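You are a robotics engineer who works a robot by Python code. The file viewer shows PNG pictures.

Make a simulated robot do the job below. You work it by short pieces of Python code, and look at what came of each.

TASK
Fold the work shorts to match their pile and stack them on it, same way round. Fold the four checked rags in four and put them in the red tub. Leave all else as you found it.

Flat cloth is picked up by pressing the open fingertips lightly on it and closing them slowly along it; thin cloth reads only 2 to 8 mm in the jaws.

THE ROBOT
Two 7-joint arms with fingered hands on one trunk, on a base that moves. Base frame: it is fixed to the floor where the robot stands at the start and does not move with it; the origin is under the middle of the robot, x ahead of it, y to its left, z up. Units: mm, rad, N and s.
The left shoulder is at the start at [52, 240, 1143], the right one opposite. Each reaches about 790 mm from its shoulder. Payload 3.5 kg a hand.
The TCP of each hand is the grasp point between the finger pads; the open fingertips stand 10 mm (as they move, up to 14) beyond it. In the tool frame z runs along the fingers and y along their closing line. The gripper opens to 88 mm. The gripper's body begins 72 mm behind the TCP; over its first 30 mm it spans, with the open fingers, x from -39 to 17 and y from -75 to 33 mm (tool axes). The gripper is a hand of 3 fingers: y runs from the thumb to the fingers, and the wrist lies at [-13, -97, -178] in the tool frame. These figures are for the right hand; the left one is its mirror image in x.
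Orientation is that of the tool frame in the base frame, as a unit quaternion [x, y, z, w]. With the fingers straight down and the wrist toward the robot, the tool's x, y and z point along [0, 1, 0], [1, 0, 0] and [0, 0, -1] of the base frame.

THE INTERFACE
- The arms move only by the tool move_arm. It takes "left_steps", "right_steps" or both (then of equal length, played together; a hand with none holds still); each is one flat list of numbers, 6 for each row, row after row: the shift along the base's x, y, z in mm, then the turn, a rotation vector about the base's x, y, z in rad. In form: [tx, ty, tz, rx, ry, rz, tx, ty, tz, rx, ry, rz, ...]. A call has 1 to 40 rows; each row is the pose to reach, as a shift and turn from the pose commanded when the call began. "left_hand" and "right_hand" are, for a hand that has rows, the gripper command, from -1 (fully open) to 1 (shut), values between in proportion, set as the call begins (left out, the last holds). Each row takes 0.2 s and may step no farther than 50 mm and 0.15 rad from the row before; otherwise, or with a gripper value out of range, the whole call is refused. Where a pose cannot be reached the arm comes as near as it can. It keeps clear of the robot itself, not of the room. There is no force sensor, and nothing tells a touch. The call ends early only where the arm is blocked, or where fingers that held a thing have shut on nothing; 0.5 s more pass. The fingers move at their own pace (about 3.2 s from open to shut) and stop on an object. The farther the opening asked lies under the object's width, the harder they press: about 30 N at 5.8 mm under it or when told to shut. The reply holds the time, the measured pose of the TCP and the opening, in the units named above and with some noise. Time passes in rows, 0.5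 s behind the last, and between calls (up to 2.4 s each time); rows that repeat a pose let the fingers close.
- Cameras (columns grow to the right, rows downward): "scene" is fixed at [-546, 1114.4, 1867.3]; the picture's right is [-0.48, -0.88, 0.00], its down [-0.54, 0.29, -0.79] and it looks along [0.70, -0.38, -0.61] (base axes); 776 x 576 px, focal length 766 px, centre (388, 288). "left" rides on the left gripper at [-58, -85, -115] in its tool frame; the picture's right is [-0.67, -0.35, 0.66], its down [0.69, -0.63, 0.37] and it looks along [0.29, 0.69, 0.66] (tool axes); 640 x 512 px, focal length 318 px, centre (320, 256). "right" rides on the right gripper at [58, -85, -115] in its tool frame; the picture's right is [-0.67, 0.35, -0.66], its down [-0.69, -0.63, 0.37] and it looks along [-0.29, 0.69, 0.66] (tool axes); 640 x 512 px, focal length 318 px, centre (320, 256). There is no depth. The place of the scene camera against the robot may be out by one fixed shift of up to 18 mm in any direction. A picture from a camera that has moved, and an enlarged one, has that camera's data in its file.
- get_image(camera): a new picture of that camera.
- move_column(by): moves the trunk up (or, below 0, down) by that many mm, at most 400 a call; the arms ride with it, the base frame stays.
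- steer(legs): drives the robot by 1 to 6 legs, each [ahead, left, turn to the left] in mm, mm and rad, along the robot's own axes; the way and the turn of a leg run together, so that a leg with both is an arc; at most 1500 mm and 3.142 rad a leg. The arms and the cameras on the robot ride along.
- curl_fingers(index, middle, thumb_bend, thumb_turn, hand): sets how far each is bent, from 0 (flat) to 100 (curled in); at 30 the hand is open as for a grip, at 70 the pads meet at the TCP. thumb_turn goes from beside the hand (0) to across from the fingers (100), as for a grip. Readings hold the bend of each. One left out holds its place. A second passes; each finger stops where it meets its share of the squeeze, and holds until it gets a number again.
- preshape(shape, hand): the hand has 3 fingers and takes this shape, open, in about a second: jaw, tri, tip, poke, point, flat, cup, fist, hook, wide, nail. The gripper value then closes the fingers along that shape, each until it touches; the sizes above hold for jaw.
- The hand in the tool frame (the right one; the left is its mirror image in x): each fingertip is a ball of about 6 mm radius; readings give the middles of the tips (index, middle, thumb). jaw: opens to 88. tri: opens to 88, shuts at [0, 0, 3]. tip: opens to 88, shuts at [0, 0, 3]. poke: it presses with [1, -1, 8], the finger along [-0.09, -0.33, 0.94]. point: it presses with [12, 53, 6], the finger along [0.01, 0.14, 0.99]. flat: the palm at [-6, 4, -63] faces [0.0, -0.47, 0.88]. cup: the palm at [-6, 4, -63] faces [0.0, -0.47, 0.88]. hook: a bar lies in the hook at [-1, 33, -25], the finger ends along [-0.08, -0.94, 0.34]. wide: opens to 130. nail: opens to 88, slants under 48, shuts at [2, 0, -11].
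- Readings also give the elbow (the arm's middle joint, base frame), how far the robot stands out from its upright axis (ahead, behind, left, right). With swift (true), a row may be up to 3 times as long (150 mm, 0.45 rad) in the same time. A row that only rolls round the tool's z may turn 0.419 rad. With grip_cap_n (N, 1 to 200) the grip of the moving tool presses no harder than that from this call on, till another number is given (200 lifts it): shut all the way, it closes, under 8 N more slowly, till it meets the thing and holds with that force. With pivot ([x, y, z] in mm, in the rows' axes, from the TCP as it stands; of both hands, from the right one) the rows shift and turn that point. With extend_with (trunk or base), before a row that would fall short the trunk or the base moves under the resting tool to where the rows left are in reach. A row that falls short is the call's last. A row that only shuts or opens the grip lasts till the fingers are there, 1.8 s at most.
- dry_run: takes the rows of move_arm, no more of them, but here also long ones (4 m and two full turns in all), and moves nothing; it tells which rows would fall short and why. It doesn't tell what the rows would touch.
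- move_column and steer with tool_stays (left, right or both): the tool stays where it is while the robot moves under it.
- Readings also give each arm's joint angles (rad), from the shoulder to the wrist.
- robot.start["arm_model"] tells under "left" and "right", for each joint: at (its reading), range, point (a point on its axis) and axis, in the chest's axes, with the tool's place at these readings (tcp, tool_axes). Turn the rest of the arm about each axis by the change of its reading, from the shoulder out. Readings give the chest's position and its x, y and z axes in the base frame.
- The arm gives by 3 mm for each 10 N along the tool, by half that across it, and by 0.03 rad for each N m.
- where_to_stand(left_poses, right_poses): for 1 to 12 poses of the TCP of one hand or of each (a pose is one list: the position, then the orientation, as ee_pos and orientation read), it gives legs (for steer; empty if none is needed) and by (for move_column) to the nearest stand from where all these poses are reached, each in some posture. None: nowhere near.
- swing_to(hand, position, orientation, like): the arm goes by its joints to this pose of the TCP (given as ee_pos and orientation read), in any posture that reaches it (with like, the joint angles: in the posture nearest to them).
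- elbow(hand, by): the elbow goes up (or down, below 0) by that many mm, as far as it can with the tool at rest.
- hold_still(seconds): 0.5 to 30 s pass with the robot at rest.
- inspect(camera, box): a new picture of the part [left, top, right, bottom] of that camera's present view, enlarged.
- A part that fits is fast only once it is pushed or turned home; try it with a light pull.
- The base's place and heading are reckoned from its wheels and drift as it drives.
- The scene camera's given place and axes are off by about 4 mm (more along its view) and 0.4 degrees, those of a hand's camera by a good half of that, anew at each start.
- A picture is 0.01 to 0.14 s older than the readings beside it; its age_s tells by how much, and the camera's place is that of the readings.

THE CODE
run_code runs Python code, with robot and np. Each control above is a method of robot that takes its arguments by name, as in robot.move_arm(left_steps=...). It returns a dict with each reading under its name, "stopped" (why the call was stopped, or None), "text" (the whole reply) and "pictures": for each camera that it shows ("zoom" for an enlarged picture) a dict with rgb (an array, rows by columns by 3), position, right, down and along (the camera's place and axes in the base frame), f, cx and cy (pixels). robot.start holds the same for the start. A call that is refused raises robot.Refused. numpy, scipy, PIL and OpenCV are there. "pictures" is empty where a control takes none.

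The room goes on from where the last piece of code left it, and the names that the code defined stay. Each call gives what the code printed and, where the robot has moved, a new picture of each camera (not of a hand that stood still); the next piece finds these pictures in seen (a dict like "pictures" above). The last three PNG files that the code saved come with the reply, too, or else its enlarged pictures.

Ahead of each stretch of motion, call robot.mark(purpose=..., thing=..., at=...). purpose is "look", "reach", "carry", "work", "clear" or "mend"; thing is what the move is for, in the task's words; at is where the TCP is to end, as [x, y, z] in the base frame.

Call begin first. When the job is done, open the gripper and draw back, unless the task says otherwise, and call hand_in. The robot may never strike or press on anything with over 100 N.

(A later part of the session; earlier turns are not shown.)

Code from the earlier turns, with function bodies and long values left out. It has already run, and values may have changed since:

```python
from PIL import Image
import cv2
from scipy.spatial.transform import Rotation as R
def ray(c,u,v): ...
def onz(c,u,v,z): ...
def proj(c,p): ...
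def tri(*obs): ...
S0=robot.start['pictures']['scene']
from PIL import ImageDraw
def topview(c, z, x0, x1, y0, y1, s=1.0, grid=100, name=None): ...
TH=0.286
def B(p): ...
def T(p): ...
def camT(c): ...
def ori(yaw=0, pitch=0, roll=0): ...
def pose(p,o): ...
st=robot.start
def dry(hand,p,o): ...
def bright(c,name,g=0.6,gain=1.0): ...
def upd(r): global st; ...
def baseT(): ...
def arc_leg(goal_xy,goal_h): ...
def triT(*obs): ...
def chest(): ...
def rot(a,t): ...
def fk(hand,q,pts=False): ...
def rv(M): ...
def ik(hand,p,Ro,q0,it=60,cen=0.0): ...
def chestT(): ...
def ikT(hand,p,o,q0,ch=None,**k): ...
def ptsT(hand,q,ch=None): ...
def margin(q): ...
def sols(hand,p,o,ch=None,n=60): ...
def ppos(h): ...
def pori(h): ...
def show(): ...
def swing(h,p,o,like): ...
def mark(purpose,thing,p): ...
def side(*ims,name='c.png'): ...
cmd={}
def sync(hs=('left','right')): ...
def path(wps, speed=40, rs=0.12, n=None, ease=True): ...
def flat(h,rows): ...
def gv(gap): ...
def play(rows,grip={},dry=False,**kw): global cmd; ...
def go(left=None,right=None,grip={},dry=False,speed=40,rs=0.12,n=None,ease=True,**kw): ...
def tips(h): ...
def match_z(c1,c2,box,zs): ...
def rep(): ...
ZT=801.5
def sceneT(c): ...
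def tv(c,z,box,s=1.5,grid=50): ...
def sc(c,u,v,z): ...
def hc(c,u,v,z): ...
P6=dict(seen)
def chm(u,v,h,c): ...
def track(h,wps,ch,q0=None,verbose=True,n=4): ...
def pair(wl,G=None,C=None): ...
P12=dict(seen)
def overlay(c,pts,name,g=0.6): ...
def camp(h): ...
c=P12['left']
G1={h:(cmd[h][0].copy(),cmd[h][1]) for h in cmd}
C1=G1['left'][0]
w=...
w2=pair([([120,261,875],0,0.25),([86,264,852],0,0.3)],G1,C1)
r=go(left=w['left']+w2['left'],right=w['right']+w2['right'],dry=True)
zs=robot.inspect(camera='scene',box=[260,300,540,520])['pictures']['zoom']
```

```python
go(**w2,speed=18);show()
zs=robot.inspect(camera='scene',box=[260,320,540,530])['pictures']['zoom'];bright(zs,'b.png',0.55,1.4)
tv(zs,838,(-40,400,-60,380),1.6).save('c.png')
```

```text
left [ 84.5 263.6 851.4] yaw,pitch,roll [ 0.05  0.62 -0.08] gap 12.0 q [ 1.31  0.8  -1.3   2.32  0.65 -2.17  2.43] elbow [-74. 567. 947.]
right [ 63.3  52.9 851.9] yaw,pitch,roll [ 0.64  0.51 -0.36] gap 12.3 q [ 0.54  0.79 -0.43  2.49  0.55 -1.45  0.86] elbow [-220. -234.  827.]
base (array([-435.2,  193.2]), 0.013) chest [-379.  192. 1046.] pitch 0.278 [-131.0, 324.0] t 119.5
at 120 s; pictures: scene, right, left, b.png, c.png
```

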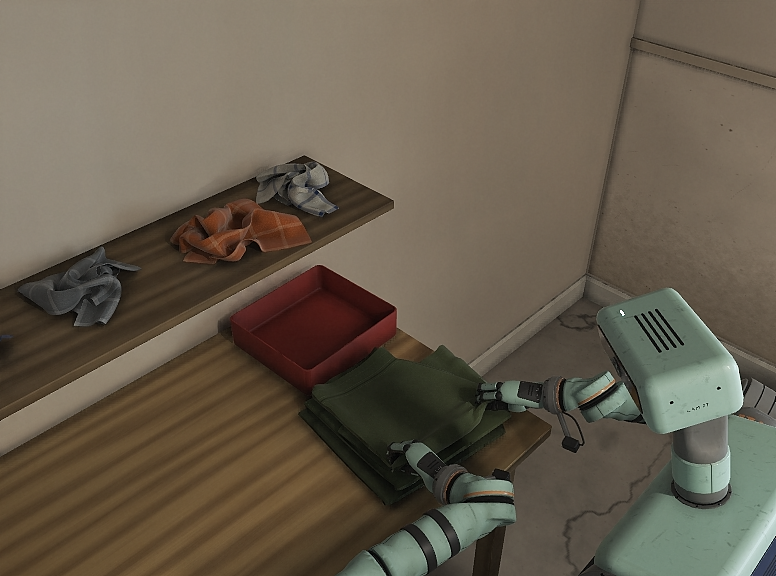

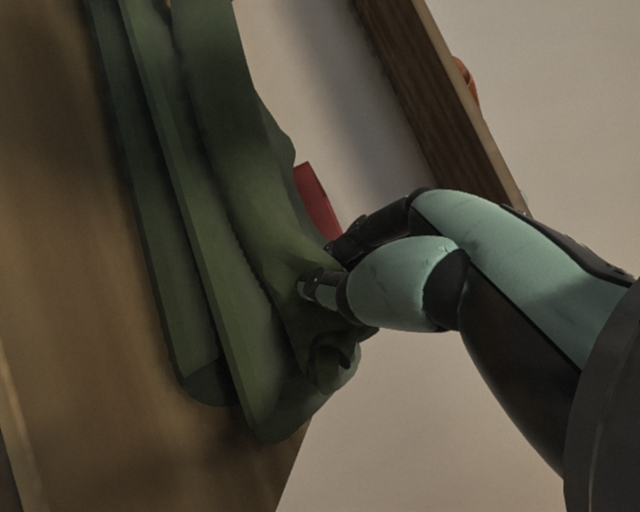

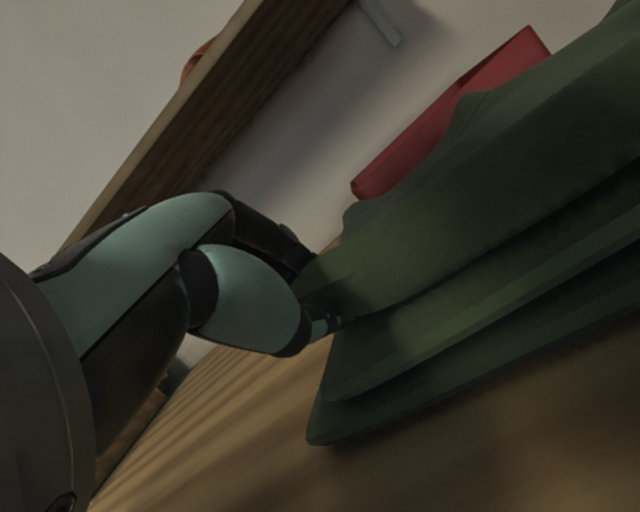

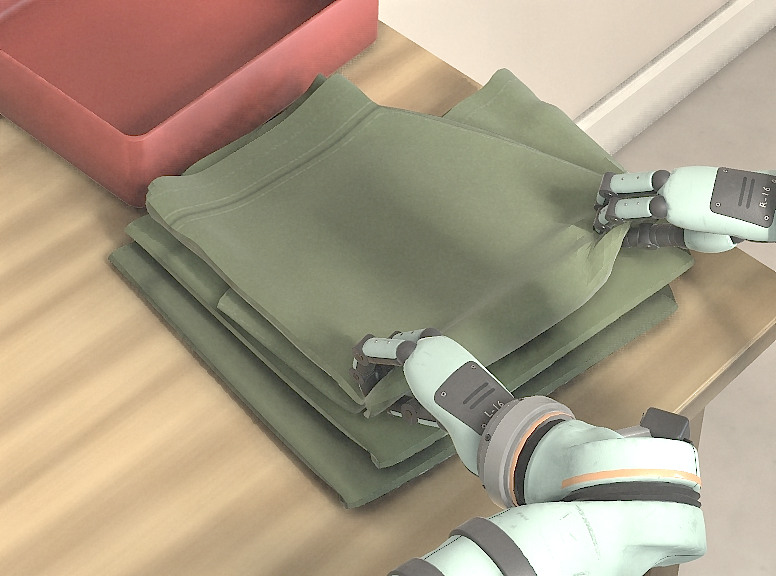

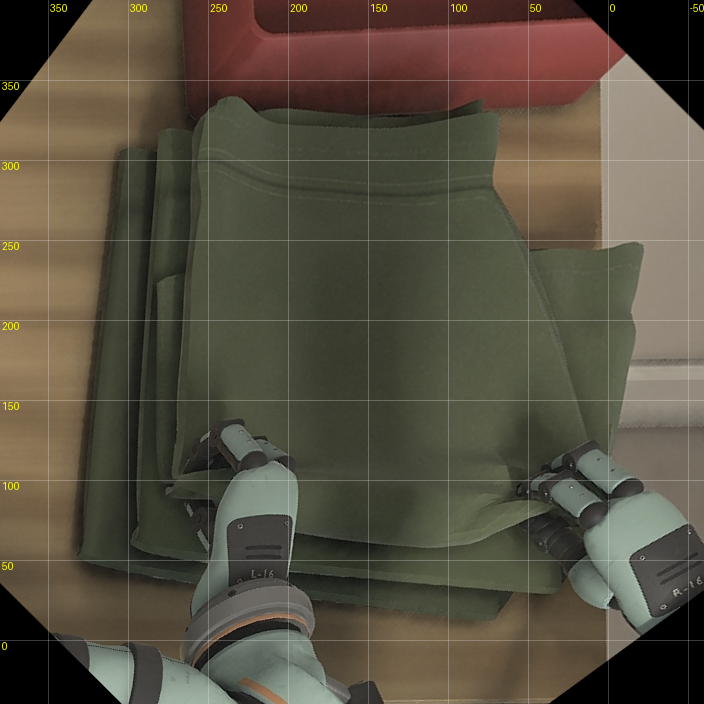

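```python
mark('clear','work shorts',[80,264,950])
def rel(h,d,o=None):return (cmd[h][0]+np.array(d,float),cmd[h][1] if o is None else o)
rows={h:[rel(h,[0,0,1]),rel(h,[0,0,3]),rel(h,[0,0,5]),rel(h,[0,0,7]),rel(h,[0,0,10])] for h in cmd}
old=dict(cmd)
for h in cmd:cmd[h]=rows[h][-1]
r2=path(dict(left=[([82,264,895],ori(0.05,0.5)),([85,270,965],ori(0,0.2))],right=[([62,50,895],ori(0.55,0.42,-0.3)),([85,50,965],ori(0.2,0.15))]),speed=25)
cmd.update(old);rows={h:rows[h]+r2[h] for h in rows}
r=play(rows,dry=True)
if 'every row' in r['text']:play(rows,grip={'left':gv(46),'right':gv(46)});show()
zs=robot.inspect(camera='scene',box=[260,320,540,530])['pictures']['zoom'];bright(zs,'b.png',0.55,1.4)
```

```text
DRY every row is in reach
left 
left [ 84.8 271.1 964.6] yaw,pitch,roll [ 0.   0.2 -0. ] gap 45.9 q [ 1.56  0.83 -0.83  2.2   1.69 -2.38  2.29] elbow [ -50.  555. 1026.]
right [ 84.5  50.8 965.2] yaw,pitch,roll [ 0.2   0.15 -0.  ] gap 45.9 q [ 1.14  0.7  -0.24  2.26  1.8  -2.62  1.85] elbow [ -78. -173.  916.]
base (array([-435.2,  193.2]), 0.013) chest [-378.  193. 1045.] pitch 0.281 [-131.0, 324.0] t 123.1
at 123 s; pictures: scene, right, left, b.png
```

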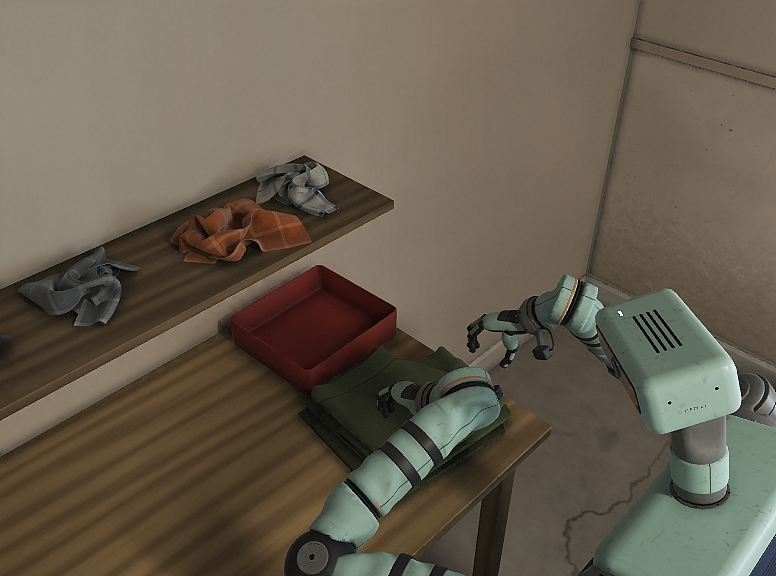

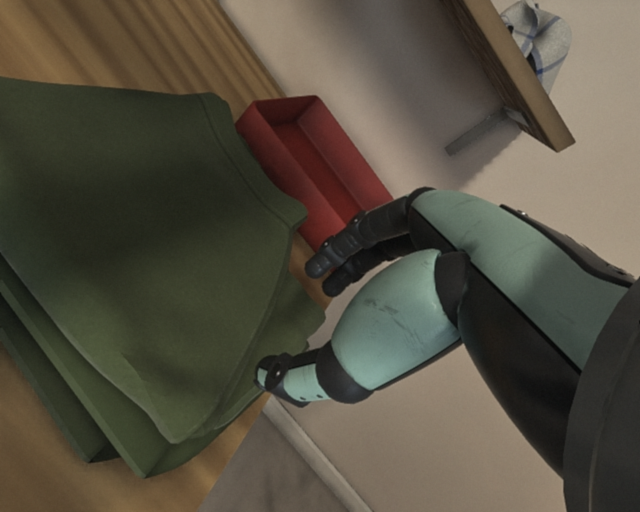

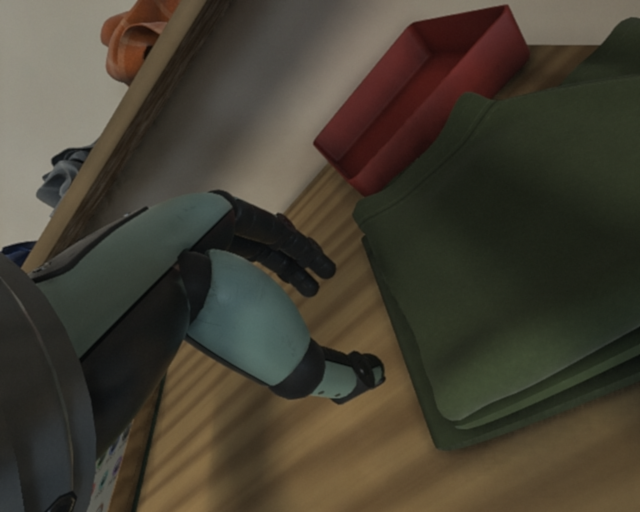

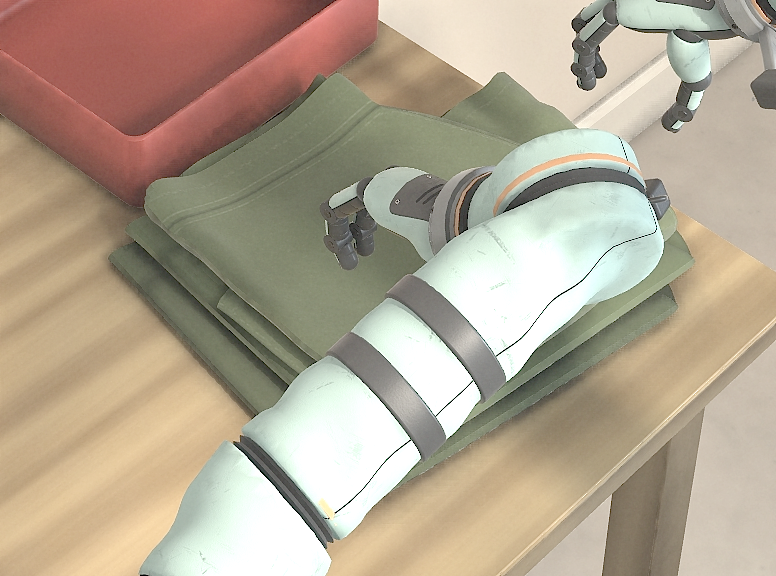

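```python
ZR={}
for n,b in dict(a=[235,140,365,236],b=[160,170,320,289],c=[10,235,150,339]).items():
    ZR[n]=robot.inspect(camera='scene',box=b)['pictures']['zoom'];bright(ZR[n],n+'.png',0.7,1.25)
```

```text
at 123 s; pictures: a.png, b.png, c.png
```

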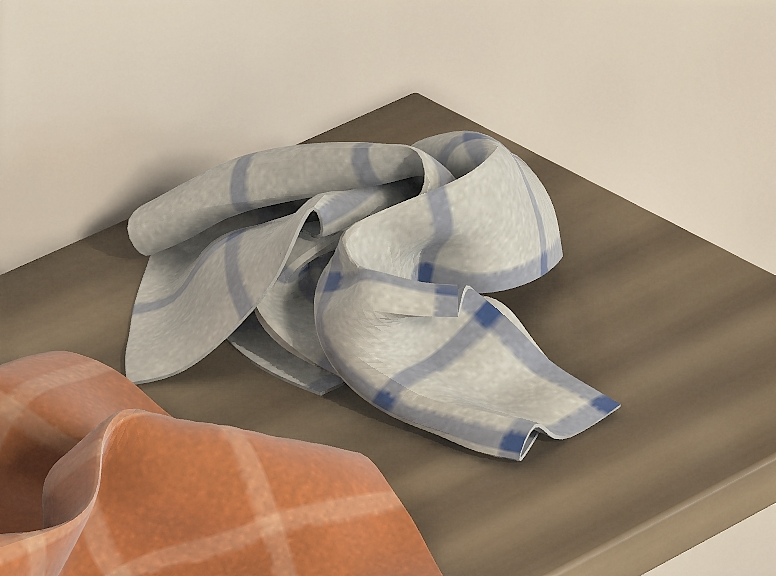

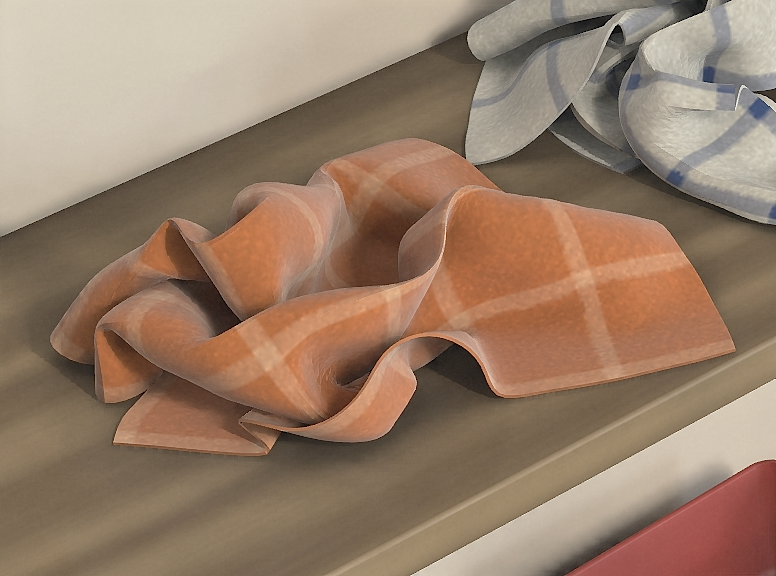

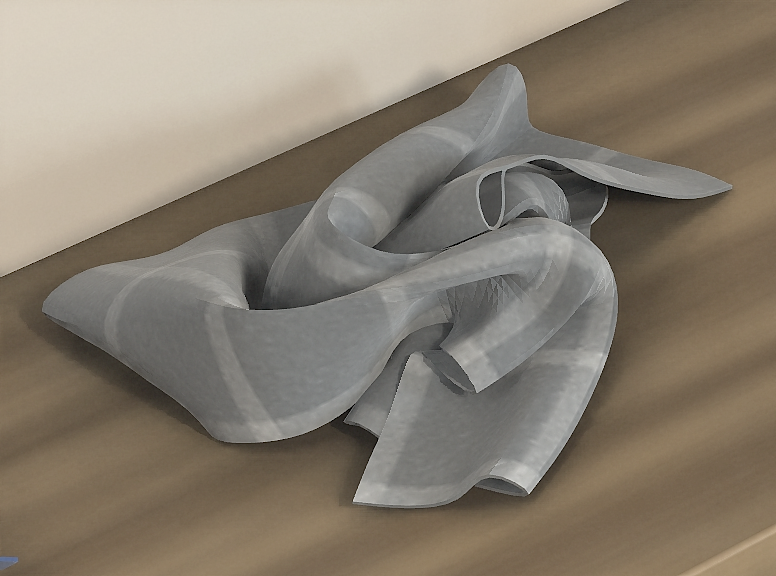

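```python
ZS=1128
print('shelf',sc(S0,394,200,ZS),sc(S0,305,155,ZS),sc(S0,0,408,ZS))
o=ZR['b'];print('orange',[sc(o,u,v,ZS+2) for u,v in[(735,350),(113,443),(500,395),(270,455),(660,222),(52,345),(100,400)]])
side(tv(ZR['b'],ZS+2,(340,640,120,460),2),name='a.png')
side(tv(ZR['a'],ZS+2,(340,680,-60,200),2),tv(ZR['c'],ZS+2,(340,680,420,740),2),name='b.png')
for stand in [(-300,270,0,0),(-300,270,0,80),(-330,270,0,50)]:
    ch=chm(*stand);print(stand)
    track('left',[([470,390,1137],ori(0,0)),([470,390,1137],ori(-0.7,0)),([470,390,1137],ori(0,0.3))],ch)
    track('right',[([400,190,1137],ori(0,0)),([400,190,1137],ori(0.7,0))],ch,q0=st['left_joint angles'])
```

```text
shelf [ 371.8   -7.2 1128. ] [ 625.1   -3.8 1128. ] [ 364.9  734.5 1128. ]
orange [array([ 370.4,  194. , 1130. ]), array([ 476.8,  381.3, 1130. ]), array([ 406.6,  270. , 1130. ]), array([ 433.2,  347.3, 1130. ]), array([ 454.7,  158.9, 1130. ]), array([ 543.2,  363.6, 1130. ]), array([ 502. ,  370.3, 1130. ])]
(-300, 270, 0, 0)
left [ 470.  390. 1137.] [ 1.97  0.27 -0.6   0.03  1.12 -1.36  0.58] m 0.0 err 33.7 0.074 elb [  55.  435. 1253.] w [ 336.  409. 1307.]
left [ 470.  390. 1137.] [ 1.93  0.37 -0.03  0.03  1.06 -1.47 -0.2 ] m 0.0 err 54.3 0.102 elb [  60.  480. 1259.] w [ 344.  475. 1304.]
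left [ 470.  390. 1137.] [ 2.03  0.16  2.57  0.03  2.86 -1.56  0.79] m 0.0 err 237.9 1.443 elb [  63.  440. 1226.] w [ 323.  350. 1308.]
right [ 400.  190. 1137.] [ 1.76  0.39 -0.65  0.72  1.32 -1.78  1.09] m 0.69 err 0.0 0.0 elb [  73.   49. 1200.] w [ 303.  177. 1315.]
right [ 400.  190. 1137.] [ 1.83  0.37 -0.47  0.4   1.57 -1.64  0.12] m 0.36 err 0.0 0.0 elb [  69.   58. 1221.] w [ 334.  118. 1315.]
(-300, 270, 0, 80)
left [ 470.  390. 1137.] [ 1.75  0.2  -0.71  0.04  1.13 -1.18  0.56] m 0.0 err 44.5 0.087 elb [  38.  434. 1290.] w [ 324.  408. 1304.]
left [ 470.  390. 1137.] [ 1.72  0.28 -0.33  0.04  1.29 -1.31 -0.3 ] m 0.0 err 66.5 0.105 elb [  43.  467. 1295.] w [ 331.  460. 1303.]
left [ 470.  390. 1137.] [ 1.72  0.18 -0.8   0.03  1.09 -0.81  0.49] m 0.0 err 6.3 0.014 elb [  39.  428. 1276.] w [ 325.  399. 1280.]
right [ 400.  190. 1137.] [ 1.6   0.3  -0.71  0.58  1.19 -1.52  0.96] m 0.55 err 0.1 0.0 elb [  48.   62. 1252.] w [ 303.  177. 1315.]
right [ 400.  190. 1137.] [ 1.63  0.28 -0.42  0.33  1.43 -1.44 -0.04] m 0.29 err 7.8 0.012 elb [  47.   64. 1267.] w [ 325.  117. 1313.]
(-330, 270, 0, 50)
left [ 470.  390. 1137.] [ 1.82  0.23 -0.7   0.03  1.1  -1.21  0.56] m 0.0 err 64.9 0.133 elb [  17.  435. 1273.] w [ 302.  411. 1300.]
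left [ 470.  390. 1137.] [ 1.79  0.31 -0.31  0.03  1.23 -1.33 -0.27] m 0.0 err 86.3 0.148 elb [  21.  468. 1279.] w [ 308.  463. 1299.]
left [ 470.  390. 1137.] [ 1.78  0.21 -0.96  0.03  1.24 -0.85  0.52] m 0.0 err 22.6 0.028 elb [  18.  429. 1249.] w [ 304.  404. 1266.]
right [ 400.  190. 1137.] [ 1.83  0.19 -0.66  0.14  1.16 -1.35  0.71] m 0.1 err 11.0 0.022 elb [  14.  113. 1271.] w [ 291.  175. 1312.]
right [ 400.  190. 1137.] [ 1.78  0.26 -0.24  0.14  1.25 -1.42 -0.13] m 0.11 err 26.7 0.041 elb [  21.   80. 1271.] w [ 303.  115. 1309.]
at 123 s; pictures: a.png, b.png
```

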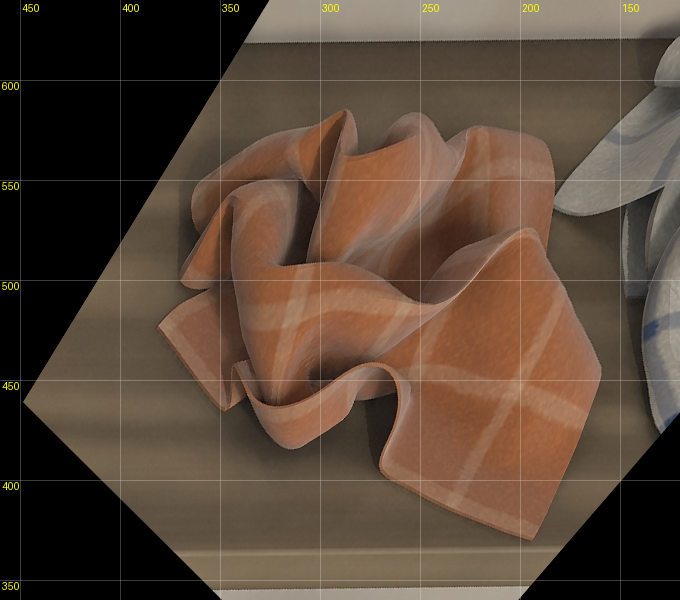

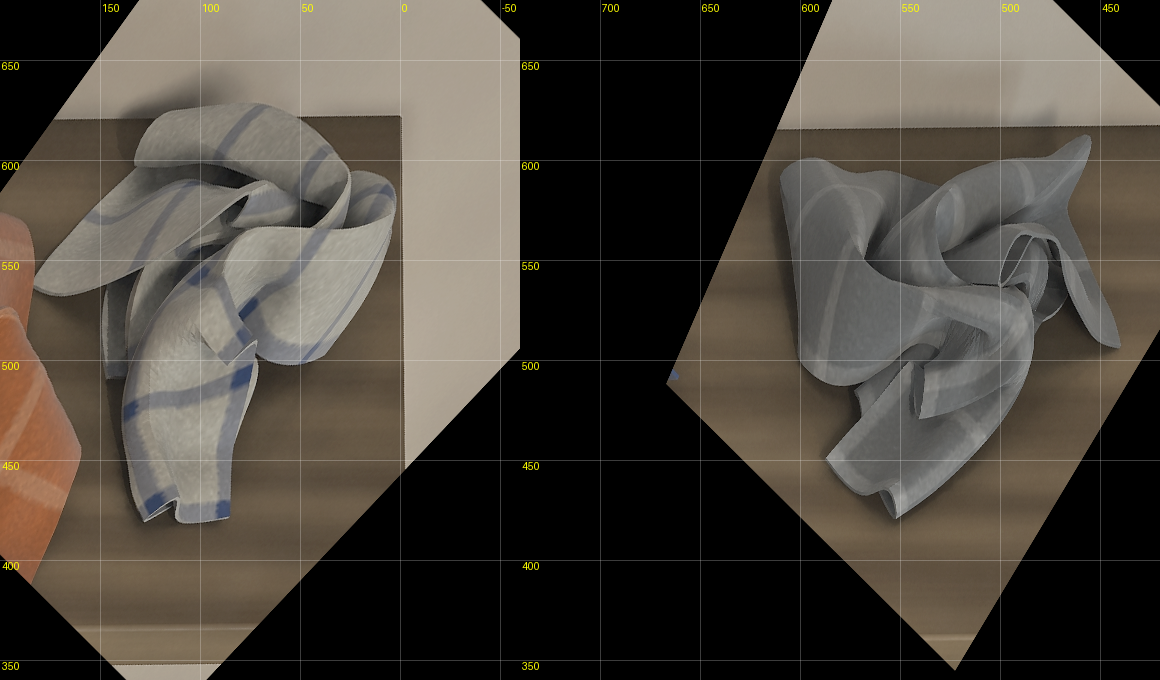

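```python
def crop(c,box,s,name,g=0.45):
    I=Image.fromarray((255*np.clip(1.3*(c['rgb']/255.)**g,0,1)).astype('u1')).crop(box);I=I.resize((I.width*s,I.height*s),Image.BICUBIC);I.save(name);return I
side(crop(P6['left'],(520,340,640,512),4,'x.png'),crop(P6['right'],(0,300,140,512),3,'x.png'),name='a.png')
crop(S0,(560,310,776,576),3,'b.png')
b6=np.array([-453.9,579.9,0])
for z in (100,150,200,250,300):
    print(z,'L ring',hc(P6['left'],563,425,z)-b6,hc(P6['left'],620,378,z)-b6,'acc',hc(P6['left'],597,440,z)-b6,hc(P6['left'],636,396,z)-b6,'R acc',hc(P6['right'],73,415,z)-b6,hc(P6['right'],10,362,z)-b6)
```

```text
100 L ring [185.8 149.6 100. ] [203.1   4.7 100. ] acc [137.4 120.6 100. ] [166.2   9.1 100. ] R acc [ 149.6 -114.7  100. ] [170.2  44.2 100. ]
150 L ring [200.2 144.1 150. ] [216.5   7.5 150. ] acc [154.6 116.7 150. ] [181.7  11.7 150. ] R acc [ 163.2 -110.6  150. ] [182.6  39.2 150. ]
200 L ring [214.6 138.6 200. ] [229.9  10.3 200. ] acc [171.8 112.9 200. ] [197.3  14.2 200. ] R acc [ 176.8 -106.5  200. ] [195.   34.1 200. ]
250 L ring [229.  133.1 250. ] [243.3  13.1 250. ] acc [189.  109.1 250. ] [212.8  16.8 250. ] R acc [ 190.4 -102.4  250. ] [207.5  29.1 250. ]
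300 L ring [243.4 127.6 300. ] [256.8  16.  300. ] acc [206.1 105.2 300. ] [228.3  19.3 300. ] R acc [204.  -98.3 300. ] [219.9  24.1 300. ]
at 123 s; pictures: x.png, a.png, b.png
```

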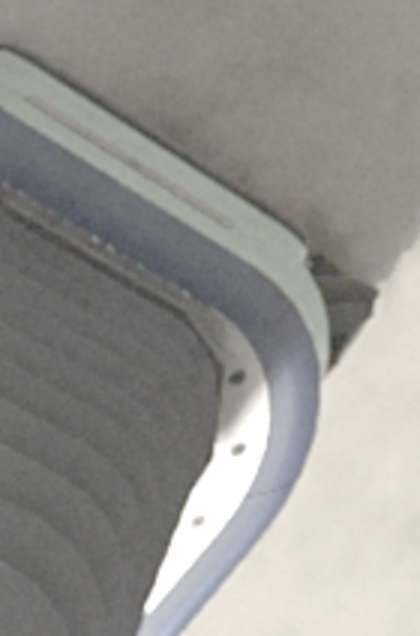

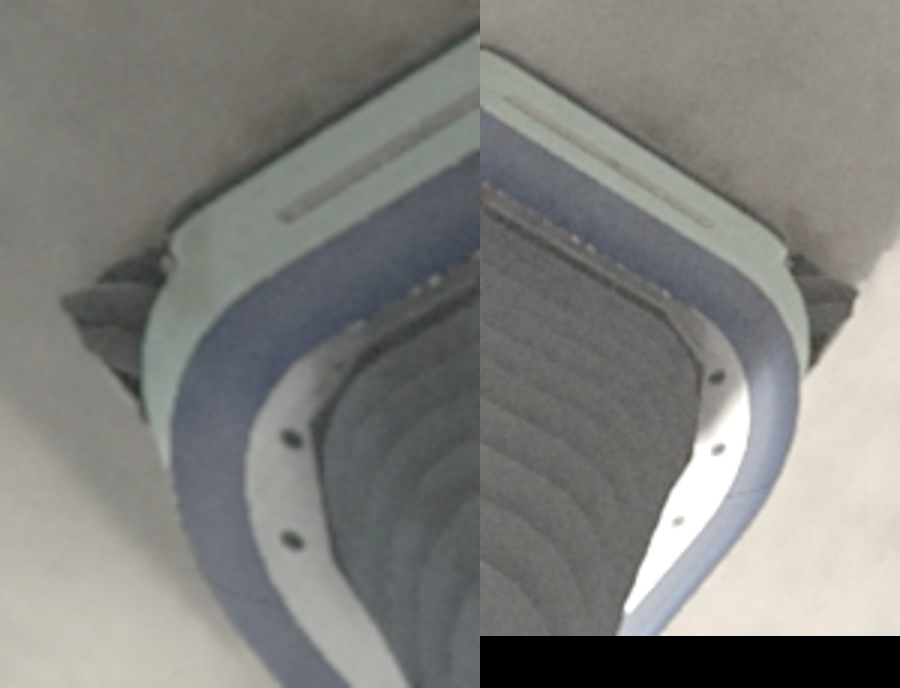

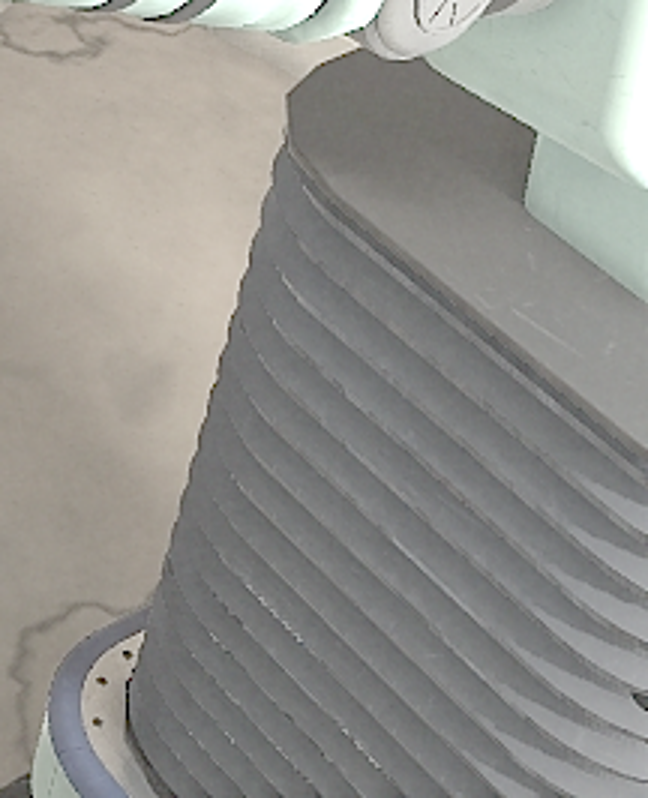

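```python
qn=np.array([1.8,0.6,-0.8,0.9,1.4,-1.5,0.9])
def best_stand(tl,tr,vs,hs=(-0.4,-0.3,-0.2,-0.1,0,0.1,0.2,0.3,0.4),cs=(-60,0),clear=20,top=5):
    res=[]
    for h in hs:
        u=-20-clear-(140*np.cos(h)+65*abs(np.sin(h))+72)
        for v in vs:
            for c in cs:
                ch=chm(u,v,h,c);s=[]
                for hand,t in(('left',tl),('right',tr)):
                    if t is None:continue
                    q,e,a=ikT(hand,t[0],t[1],qn,ch,cen=0.1,it=30);s.append(min(q[3],margin(q)+0.3)-(e+300*a)/20)
                res.append((round(min(s),2),round(u),v,h,c,np.round(s,2)))
    res.sort(key=lambda x:-x[0])
    for r_ in res[:top]:print(r_)
best_stand(([468,365,1137],ori(-0.9,0,0)),([390,209,1137],ori(-0.3,0)),(220,280,340,400))
best_stand(([468,365,1137],ori(-0.9,0,-0.25)),([390,209,1137],ori(-0.3,0)),(220,280,340,400))
print(ori(-0.9,0,-0.25).apply([0,0,1]),ori(-0.9,0,0.25).apply([0,0,1]))
```

```text
(np.float64(0.57), -265, 400, -0.3, -60, array([0.57, 0.57]))
(np.float64(0.53), -262, 280, -0.2, -60, array([0.58, 0.53]))
(np.float64(0.48), -262, 280, -0.2, 0, array([0.48, 0.49]))
(np.float64(0.46), -265, 400, -0.3, 0, array([0.46, 0.51]))
(np.float64(0.43), -262, 340, -0.2, -60, array([0.43, 0.78]))
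(np.float64(0.04), -265, 340, -0.3, -60, array([0.04, 0.17]))
(np.float64(-0.54), -265, 340, -0.3, 0, array([-0.54,  0.04]))
(np.float64(-0.57), -265, 400, -0.3, -60, array([-0.57,  0.57]))
(np.float64(-0.97), -266, 400, -0.4, -60, array([ 0.5 , -0.97]))
(np.float64(-1.03), -265, 400, -0.3, 0, array([-1.03,  0.51]))
[-0.19 -0.15 -0.97] [ 0.19  0.15 -0.97]
at 123 s; pictures: none, as the robot has not moved
```

```python
best_stand(([468,365,1137],ori(-0.9,0,0.15)),([390,209,1137],ori(-0.3,0)),(280,320,360),cs=(-92,-40),hs=(-0.3,-0.2,-0.1))
def rf(p,o,stand):
    # pose given for the future stand -> the pose to take now
    (bu,bv),bh=baseT();Rd=R.from_rotvec([0,0,bh-stand[2]])
    return (np.array([bu,bv,0])+Rd.apply(np.array(p,float)-[stand[0],stand[1],0]),Rd*o)
def drive(stand,**k):
    l=arc_leg(B([stand[0],stand[1],0]),TH+stand[2]);r=upd(robot.steer(legs=[l],**k));sync();return r
stand=(-265,320,-0.2)
tl=rf([400,400,1235],ori(-0.6,0.15),stand);tr=rf([340,200,1235],ori(-0.2,0.15),stand);print(tl[0],tr[0])
mark('reach','checked rag (orange)',[390,209,1137])
w=dict(left=[([130,300,1060],ori(-0.1,0.2)),tl],right=[([120,90,1060],ori(0.1,0.2)),tr])
r=go(**w,dry=True)
```

```text
(np.float64(0.72), -262, 320, -0.2, -40, array([0.76, 0.72]))
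(np.float64(0.67), -262, 320, -0.2, -92, array([0.74, 0.67]))
(np.float64(0.65), -262, 360, -0.2, -40, array([0.65, 0.83]))
(np.float64(0.64), -262, 360, -0.2, -92, array([0.64, 0.8 ]))
(np.float64(0.59), -258, 280, -0.1, -40, array([0.59, 0.89]))
[ 197.86  411.97 1235.  ] [ 181.49  203.8  1235.  ]
DRY every row is in reach
left
at 123 s; pictures: scene
```

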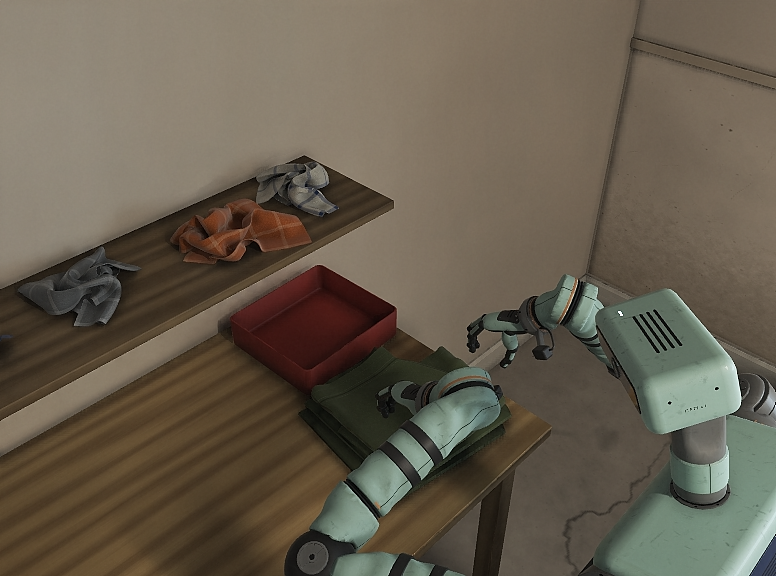

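```python
go(**w,grip={'left':gv(28),'right':gv(28)})
zs=robot.inspect(camera='scene',box=[260,320,540,530])['pictures']['zoom'];bright(zs,'a.png',0.55,1.4)
drive((-267,320,-0.2));show()
```

```text
left [ 394.9  392.7 1235.2] yaw,pitch,roll [-0.6   0.15 -0.  ] gap 27.9 q [ 1.98  0.83 -0.29  1.09  1.89 -2.33  0.96] elbow [ 172.  562. 1156.]
right [ 332.9  193.2 1235.2] yaw,pitch,roll [-0.21  0.15  0.  ] gap 26.7 q [ 2.26  0.42 -0.65  0.94  1.69 -2.35  1.63] elbow [  61.   54. 1202.]
base (array([-269.3,  313. ]), -0.207) chest [-215.  304. 1046.] pitch 0.28 [-131.0, 323.0] t 128.7
at 129 s; pictures: scene, right, left, a.png
```

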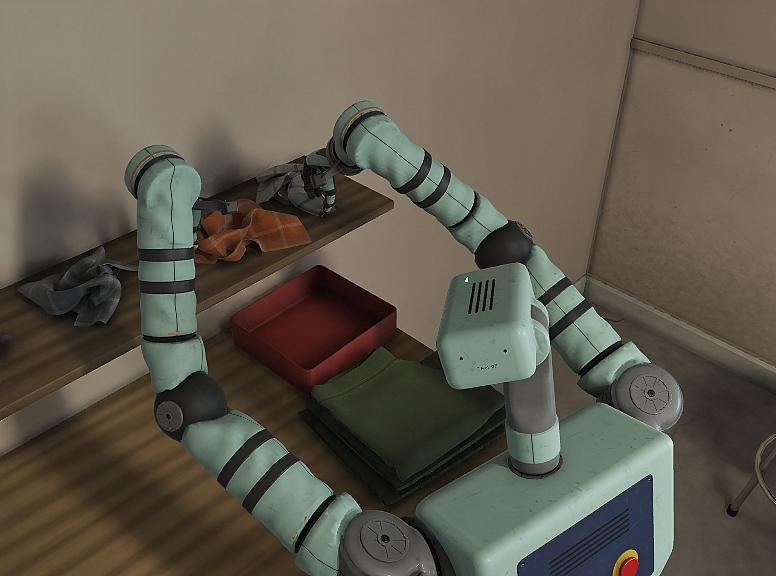

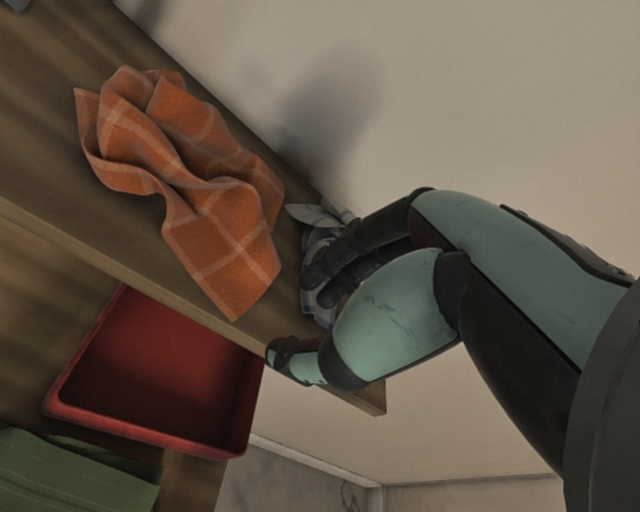

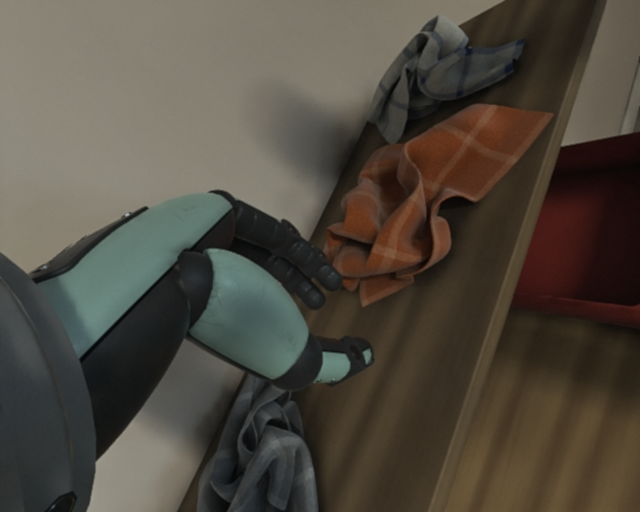

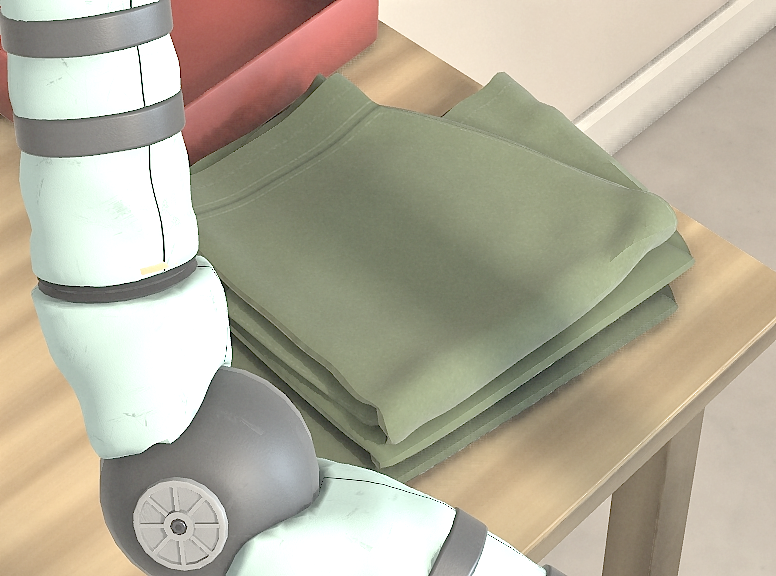

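```python
P13=dict(seen)
zr=robot.inspect(camera='right',box=[30,50,380,330])['pictures']['zoom'];bright(zr,'a.png',0.6,1.3)
zl=robot.inspect(camera='left',box=[290,90,570,314])['pictures']['zoom'];bright(zl,'b.png',0.55,1.5)
side(tv(zl,1130,(340,620,130,430),1.8),tv(zr,1130,(340,620,130,430),1.8),name='c.png')
print(triT((P13['right'],232,321),(P13['left'],552,114)),triT((P13['right'],74,88),(P13['left'],362,307)))
```

```text
(array([ 378.1,  184.2, 1131.1]), [0.7, 0.7]) (array([ 481.6,  366.9, 1134.5]), [0.3, 0.3])
at 129 s; pictures: a.png, b.png, c.png
```

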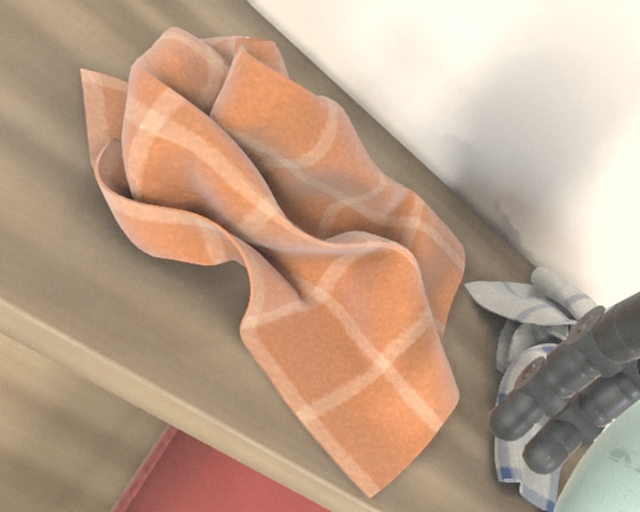

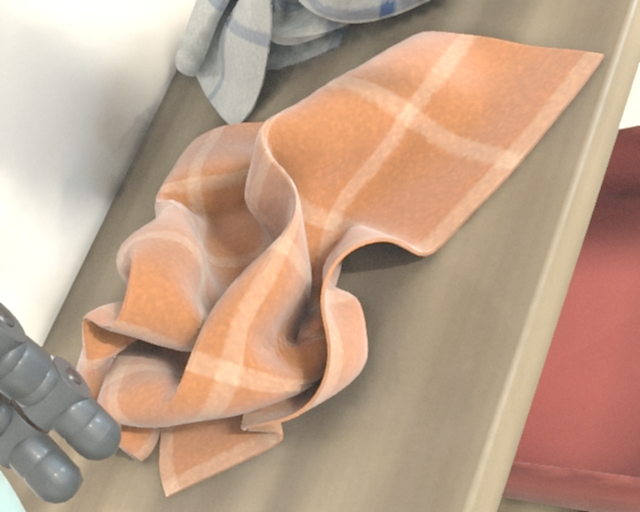

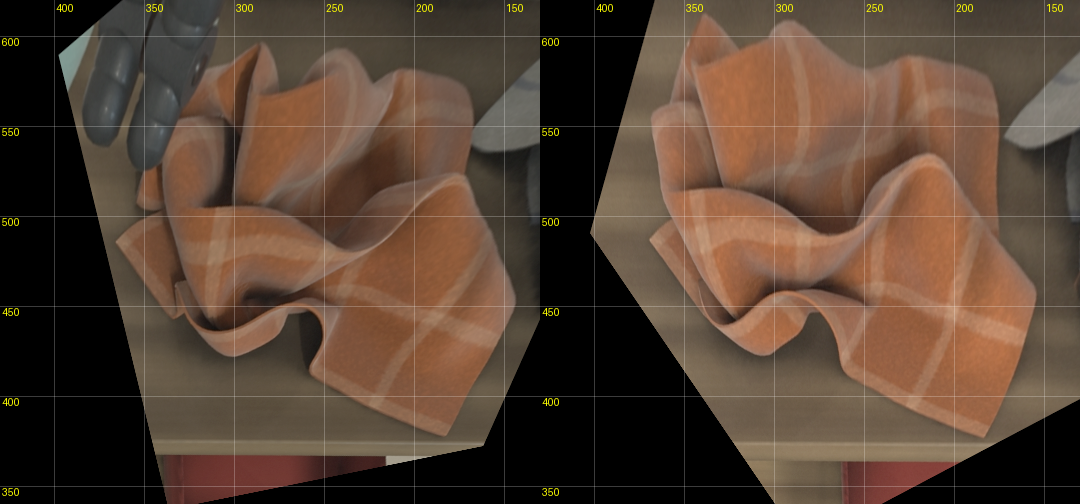

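```python
oR=ori(-0.4,0);oL=ori(-0.9,0,0.15)
w=dict(left=[([450,385,1205],oL),([462,378,1190],oL),([464,376,1185],oL)],right=[([392,198,1180],oR),([400,198,1150],oR),([400,198,1138.5],oR)])
r=go(**w,dry=True)
if 'every row' in r['text']:go(**w,speed=20);rep()
```

```text
DRY right hand would fall short: row 3, 4, 5, 6 (row 3: the arm is stretched; short by 9.0 mm and 0.017 rad; the last pose is in reach with the trunk moved by 50.0 mm; with extend_with the robot looks for a place from which the rows are in reach)
left
at 129 s; pictures: scene
```

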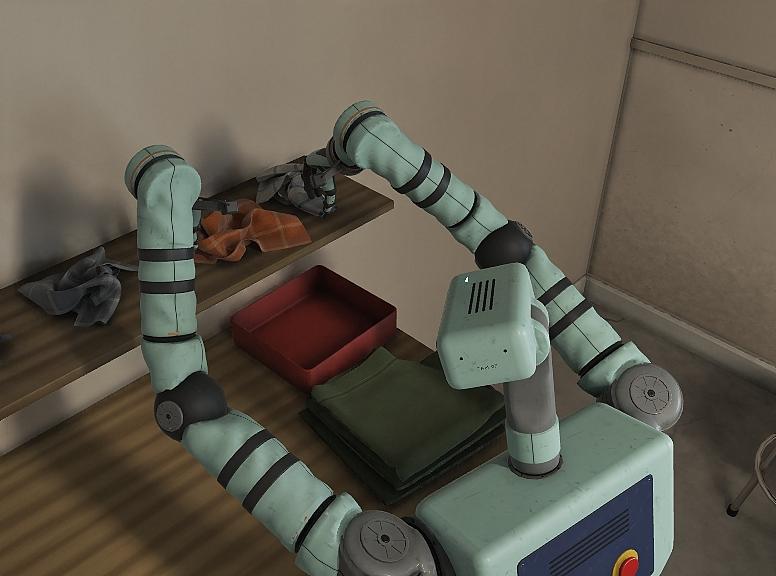

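```python
for yaw in(-0.4,-0.1,0.2):
  for pit in (0,0.05,0.1):
    q,e,a=ikT('right',[400,198,1138.5],ori(yaw,pit),st['right_joint angles'],cen=0.1);print(yaw,pit,q,round(e,1))
for yaw,pit in((-0.2,0.03),(-0.2,0.06),(0,0.03)):
    oR=ori(yaw,pit)
    go(right=[([385,198,1180],ori(yaw,0.15)),([399,198,1150],ori(yaw,0.1)),([400,198,1138.5],oR)],dry=True)
go(left=[([450,385,1205],ori(-0.8,0.1,0.15)),([464,376,1185],oL),([478,356,1139],ori(-1.2,0,0.3))],dry=True)
```

```text
-0.4 0 [ 2.35  0.13 -0.82  0.19  1.46 -1.89  1.31] 1.4
-0.4 0.05 [ 2.25  0.21 -0.76  0.48  1.42 -2.01  1.48] 0.0
-0.4 0.1 [ 2.2   0.25 -0.77  0.63  1.41 -2.05  1.56] 0.0
-0.1 0 [ 2.2   0.26 -0.64  0.52  1.45 -1.95  1.15] 0.0
-0.1 0.05 [ 2.15  0.3  -0.64  0.68  1.44 -1.97  1.23] 0.0
-0.1 0.1 [ 2.1   0.33 -0.65  0.8   1.42 -1.97  1.28] 0.0
0.2 0 [ 2.17  0.29 -0.55  0.55  1.51 -1.88  0.83] 0.1
0.2 0.05 [ 2.1   0.33 -0.55  0.7   1.5  -1.88  0.89] 0.0
0.2 0.1 [ 2.05  0.36 -0.56  0.82  1.48 -1.87  0.93] 0.0
DRY every row is in reach
right 
DRY every row is in reach
right 
DRY every row is in reach
right 
DRY every row is in reach
left
at 129 s; pictures: scene
```

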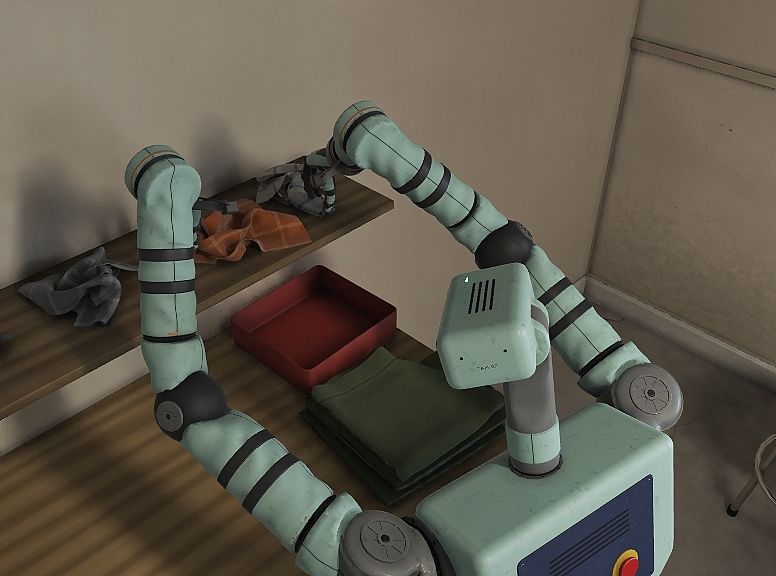

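```python
oR=ori(-0.1,0.03)
w=dict(left=[([440,387,1210],ori(-0.8,0.1,0.15)),([460,378,1192],oL),([464,376,1185],oL)],right=[([385,198,1180],ori(-0.1,0.15)),([399,198,1152],ori(-0.1,0.07)),([400,198,1138],oR)])
go(**w,speed=20);rep()
```

```text
left cmd z 1185.0 dev [ 1.7 -0.8 -0.4] gap 27.9 [57.0, 58.0, 57.0, 100.0] tips z [1181.2 1183.1 1182.6] rot [ 3. -2.  2.]
right cmd z 1138.0 dev [ 0.5  0.3 -0.2] gap 26.7 [57.0, 57.0, 59.0, 100.0] tips z [1135.6 1136.1 1134.3] rot [0. 2. 2.]
at 131 s; pictures: scene, right, left
```

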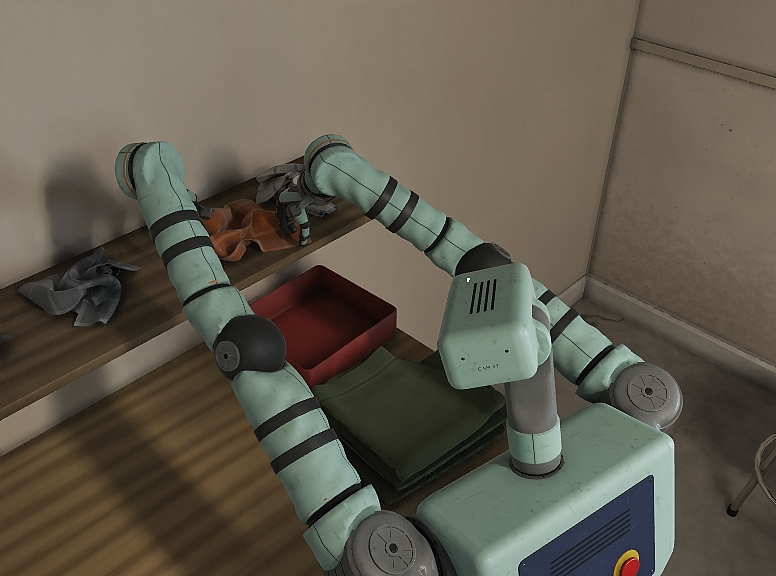

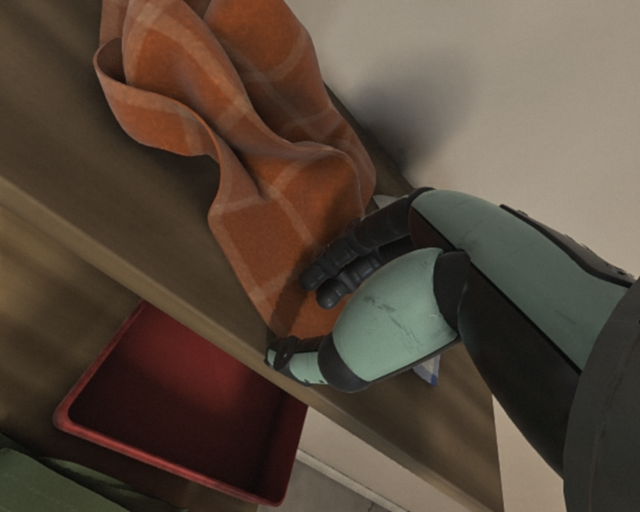

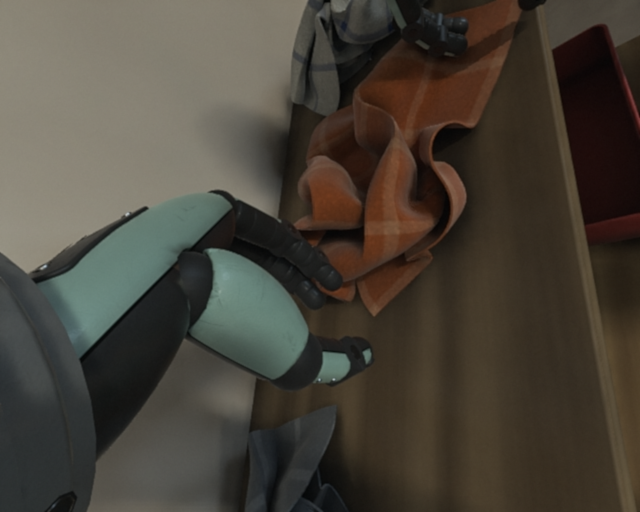

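```python
def dz(h):return float(ppos(h)[2]-cmd[h][0][2])
def press(hs,step=3.0,maxn=3,want=1.3):
    for i in range(maxn):
        need=[h for h in hs if dz(h)<want]
        if not need:return True
        go(**{h:[rel(h,[0,0,-step])] for h in need},n=1,ease=False)
    return all(dz(h)>=want for h in hs)
def shut(hs,n=1):
    go(**{h:[rel(h,[0,0,0])] for h in hs},grip={h:1 for h in hs},n=n,ease=False)
ok=press(['right'],step=3.5,maxn=2);rep()
if ok:shut(['right']);rep()
```

```text
left cmd z 1185.0 dev [ 1.1 -0.9 -0.1] gap 27.9 [57.0, 58.0, 57.0, 100.0] tips z [1181.5 1183.4 1182.9] rot [ 3. -0.  2.]
right cmd z 1131.0 dev [-0.   0.6  0.1] gap 26.7 [57.0, 57.0, 59.0, 100.0] tips z [1128.9 1129.4 1127.6] rot [0. 2. 2.]
at 133 s; pictures: scene, right
```

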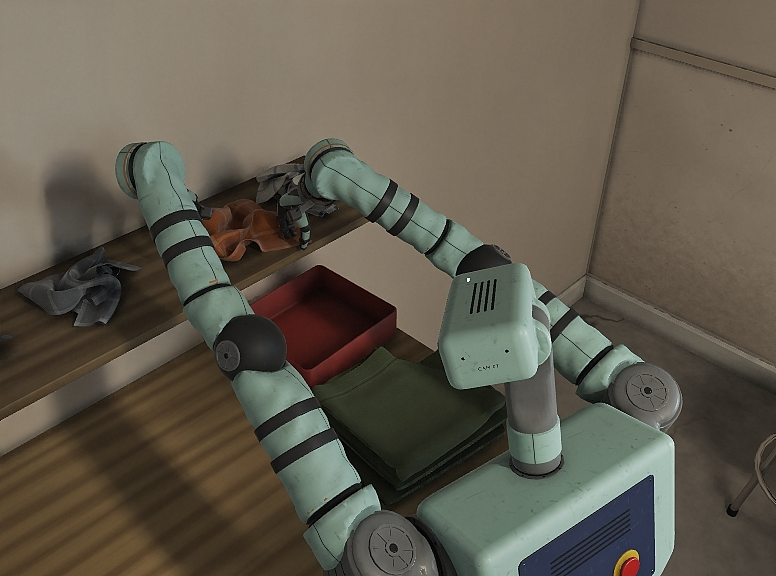

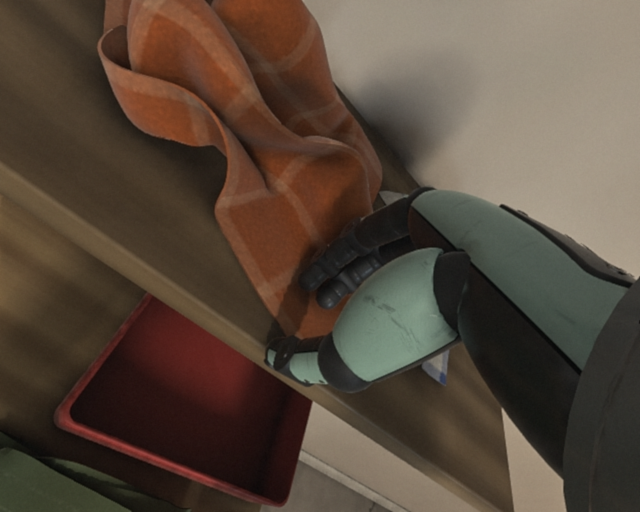

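```python
z2=robot.inspect(camera='right',box=[180,160,380,400])['pictures']['zoom'];bright(z2,'a.png',0.6,1.3)
print(triT((zr,240,333),(seen['right'],216,212)))
def match_z(c1,c2,box,zs):
    out=[]
    for z in zs:
        a=np.array(topview(camT(c1),z,*box,2,grid=0),float);b=np.array(topview(camT(c2),z,*box,2,grid=0),float)
        a=a[...,0]-a[...,1];b=b[...,0]-b[...,1]
        a=cv2.GaussianBlur(a,(0,0),1.5)-cv2.GaussianBlur(a,(0,0),10);b=cv2.GaussianBlur(b,(0,0),1.5)-cv2.GaussianBlur(b,(0,0),10)
        out.append((z,round(float(np.corrcoef(a.ravel(),b.ravel())[0,1]),2)))
    return out
print(match_z(zr,seen['right'],(385,425,215,275),range(1112,1136,2)))
```

```text
(array([ 409.3,  261.2, 1136.2]), [0.3, 0.3])
[(1112, 0.95), (1114, 0.95), (1116, 0.96), (1118, 0.97), (1120, 0.98), (1122, 0.98), (1124, 0.98), (1126, 0.99), (1128, 0.98), (1130, 0.98), (1132, 0.97), (1134, 0.94)]
at 133 s; pictures: a.png
```

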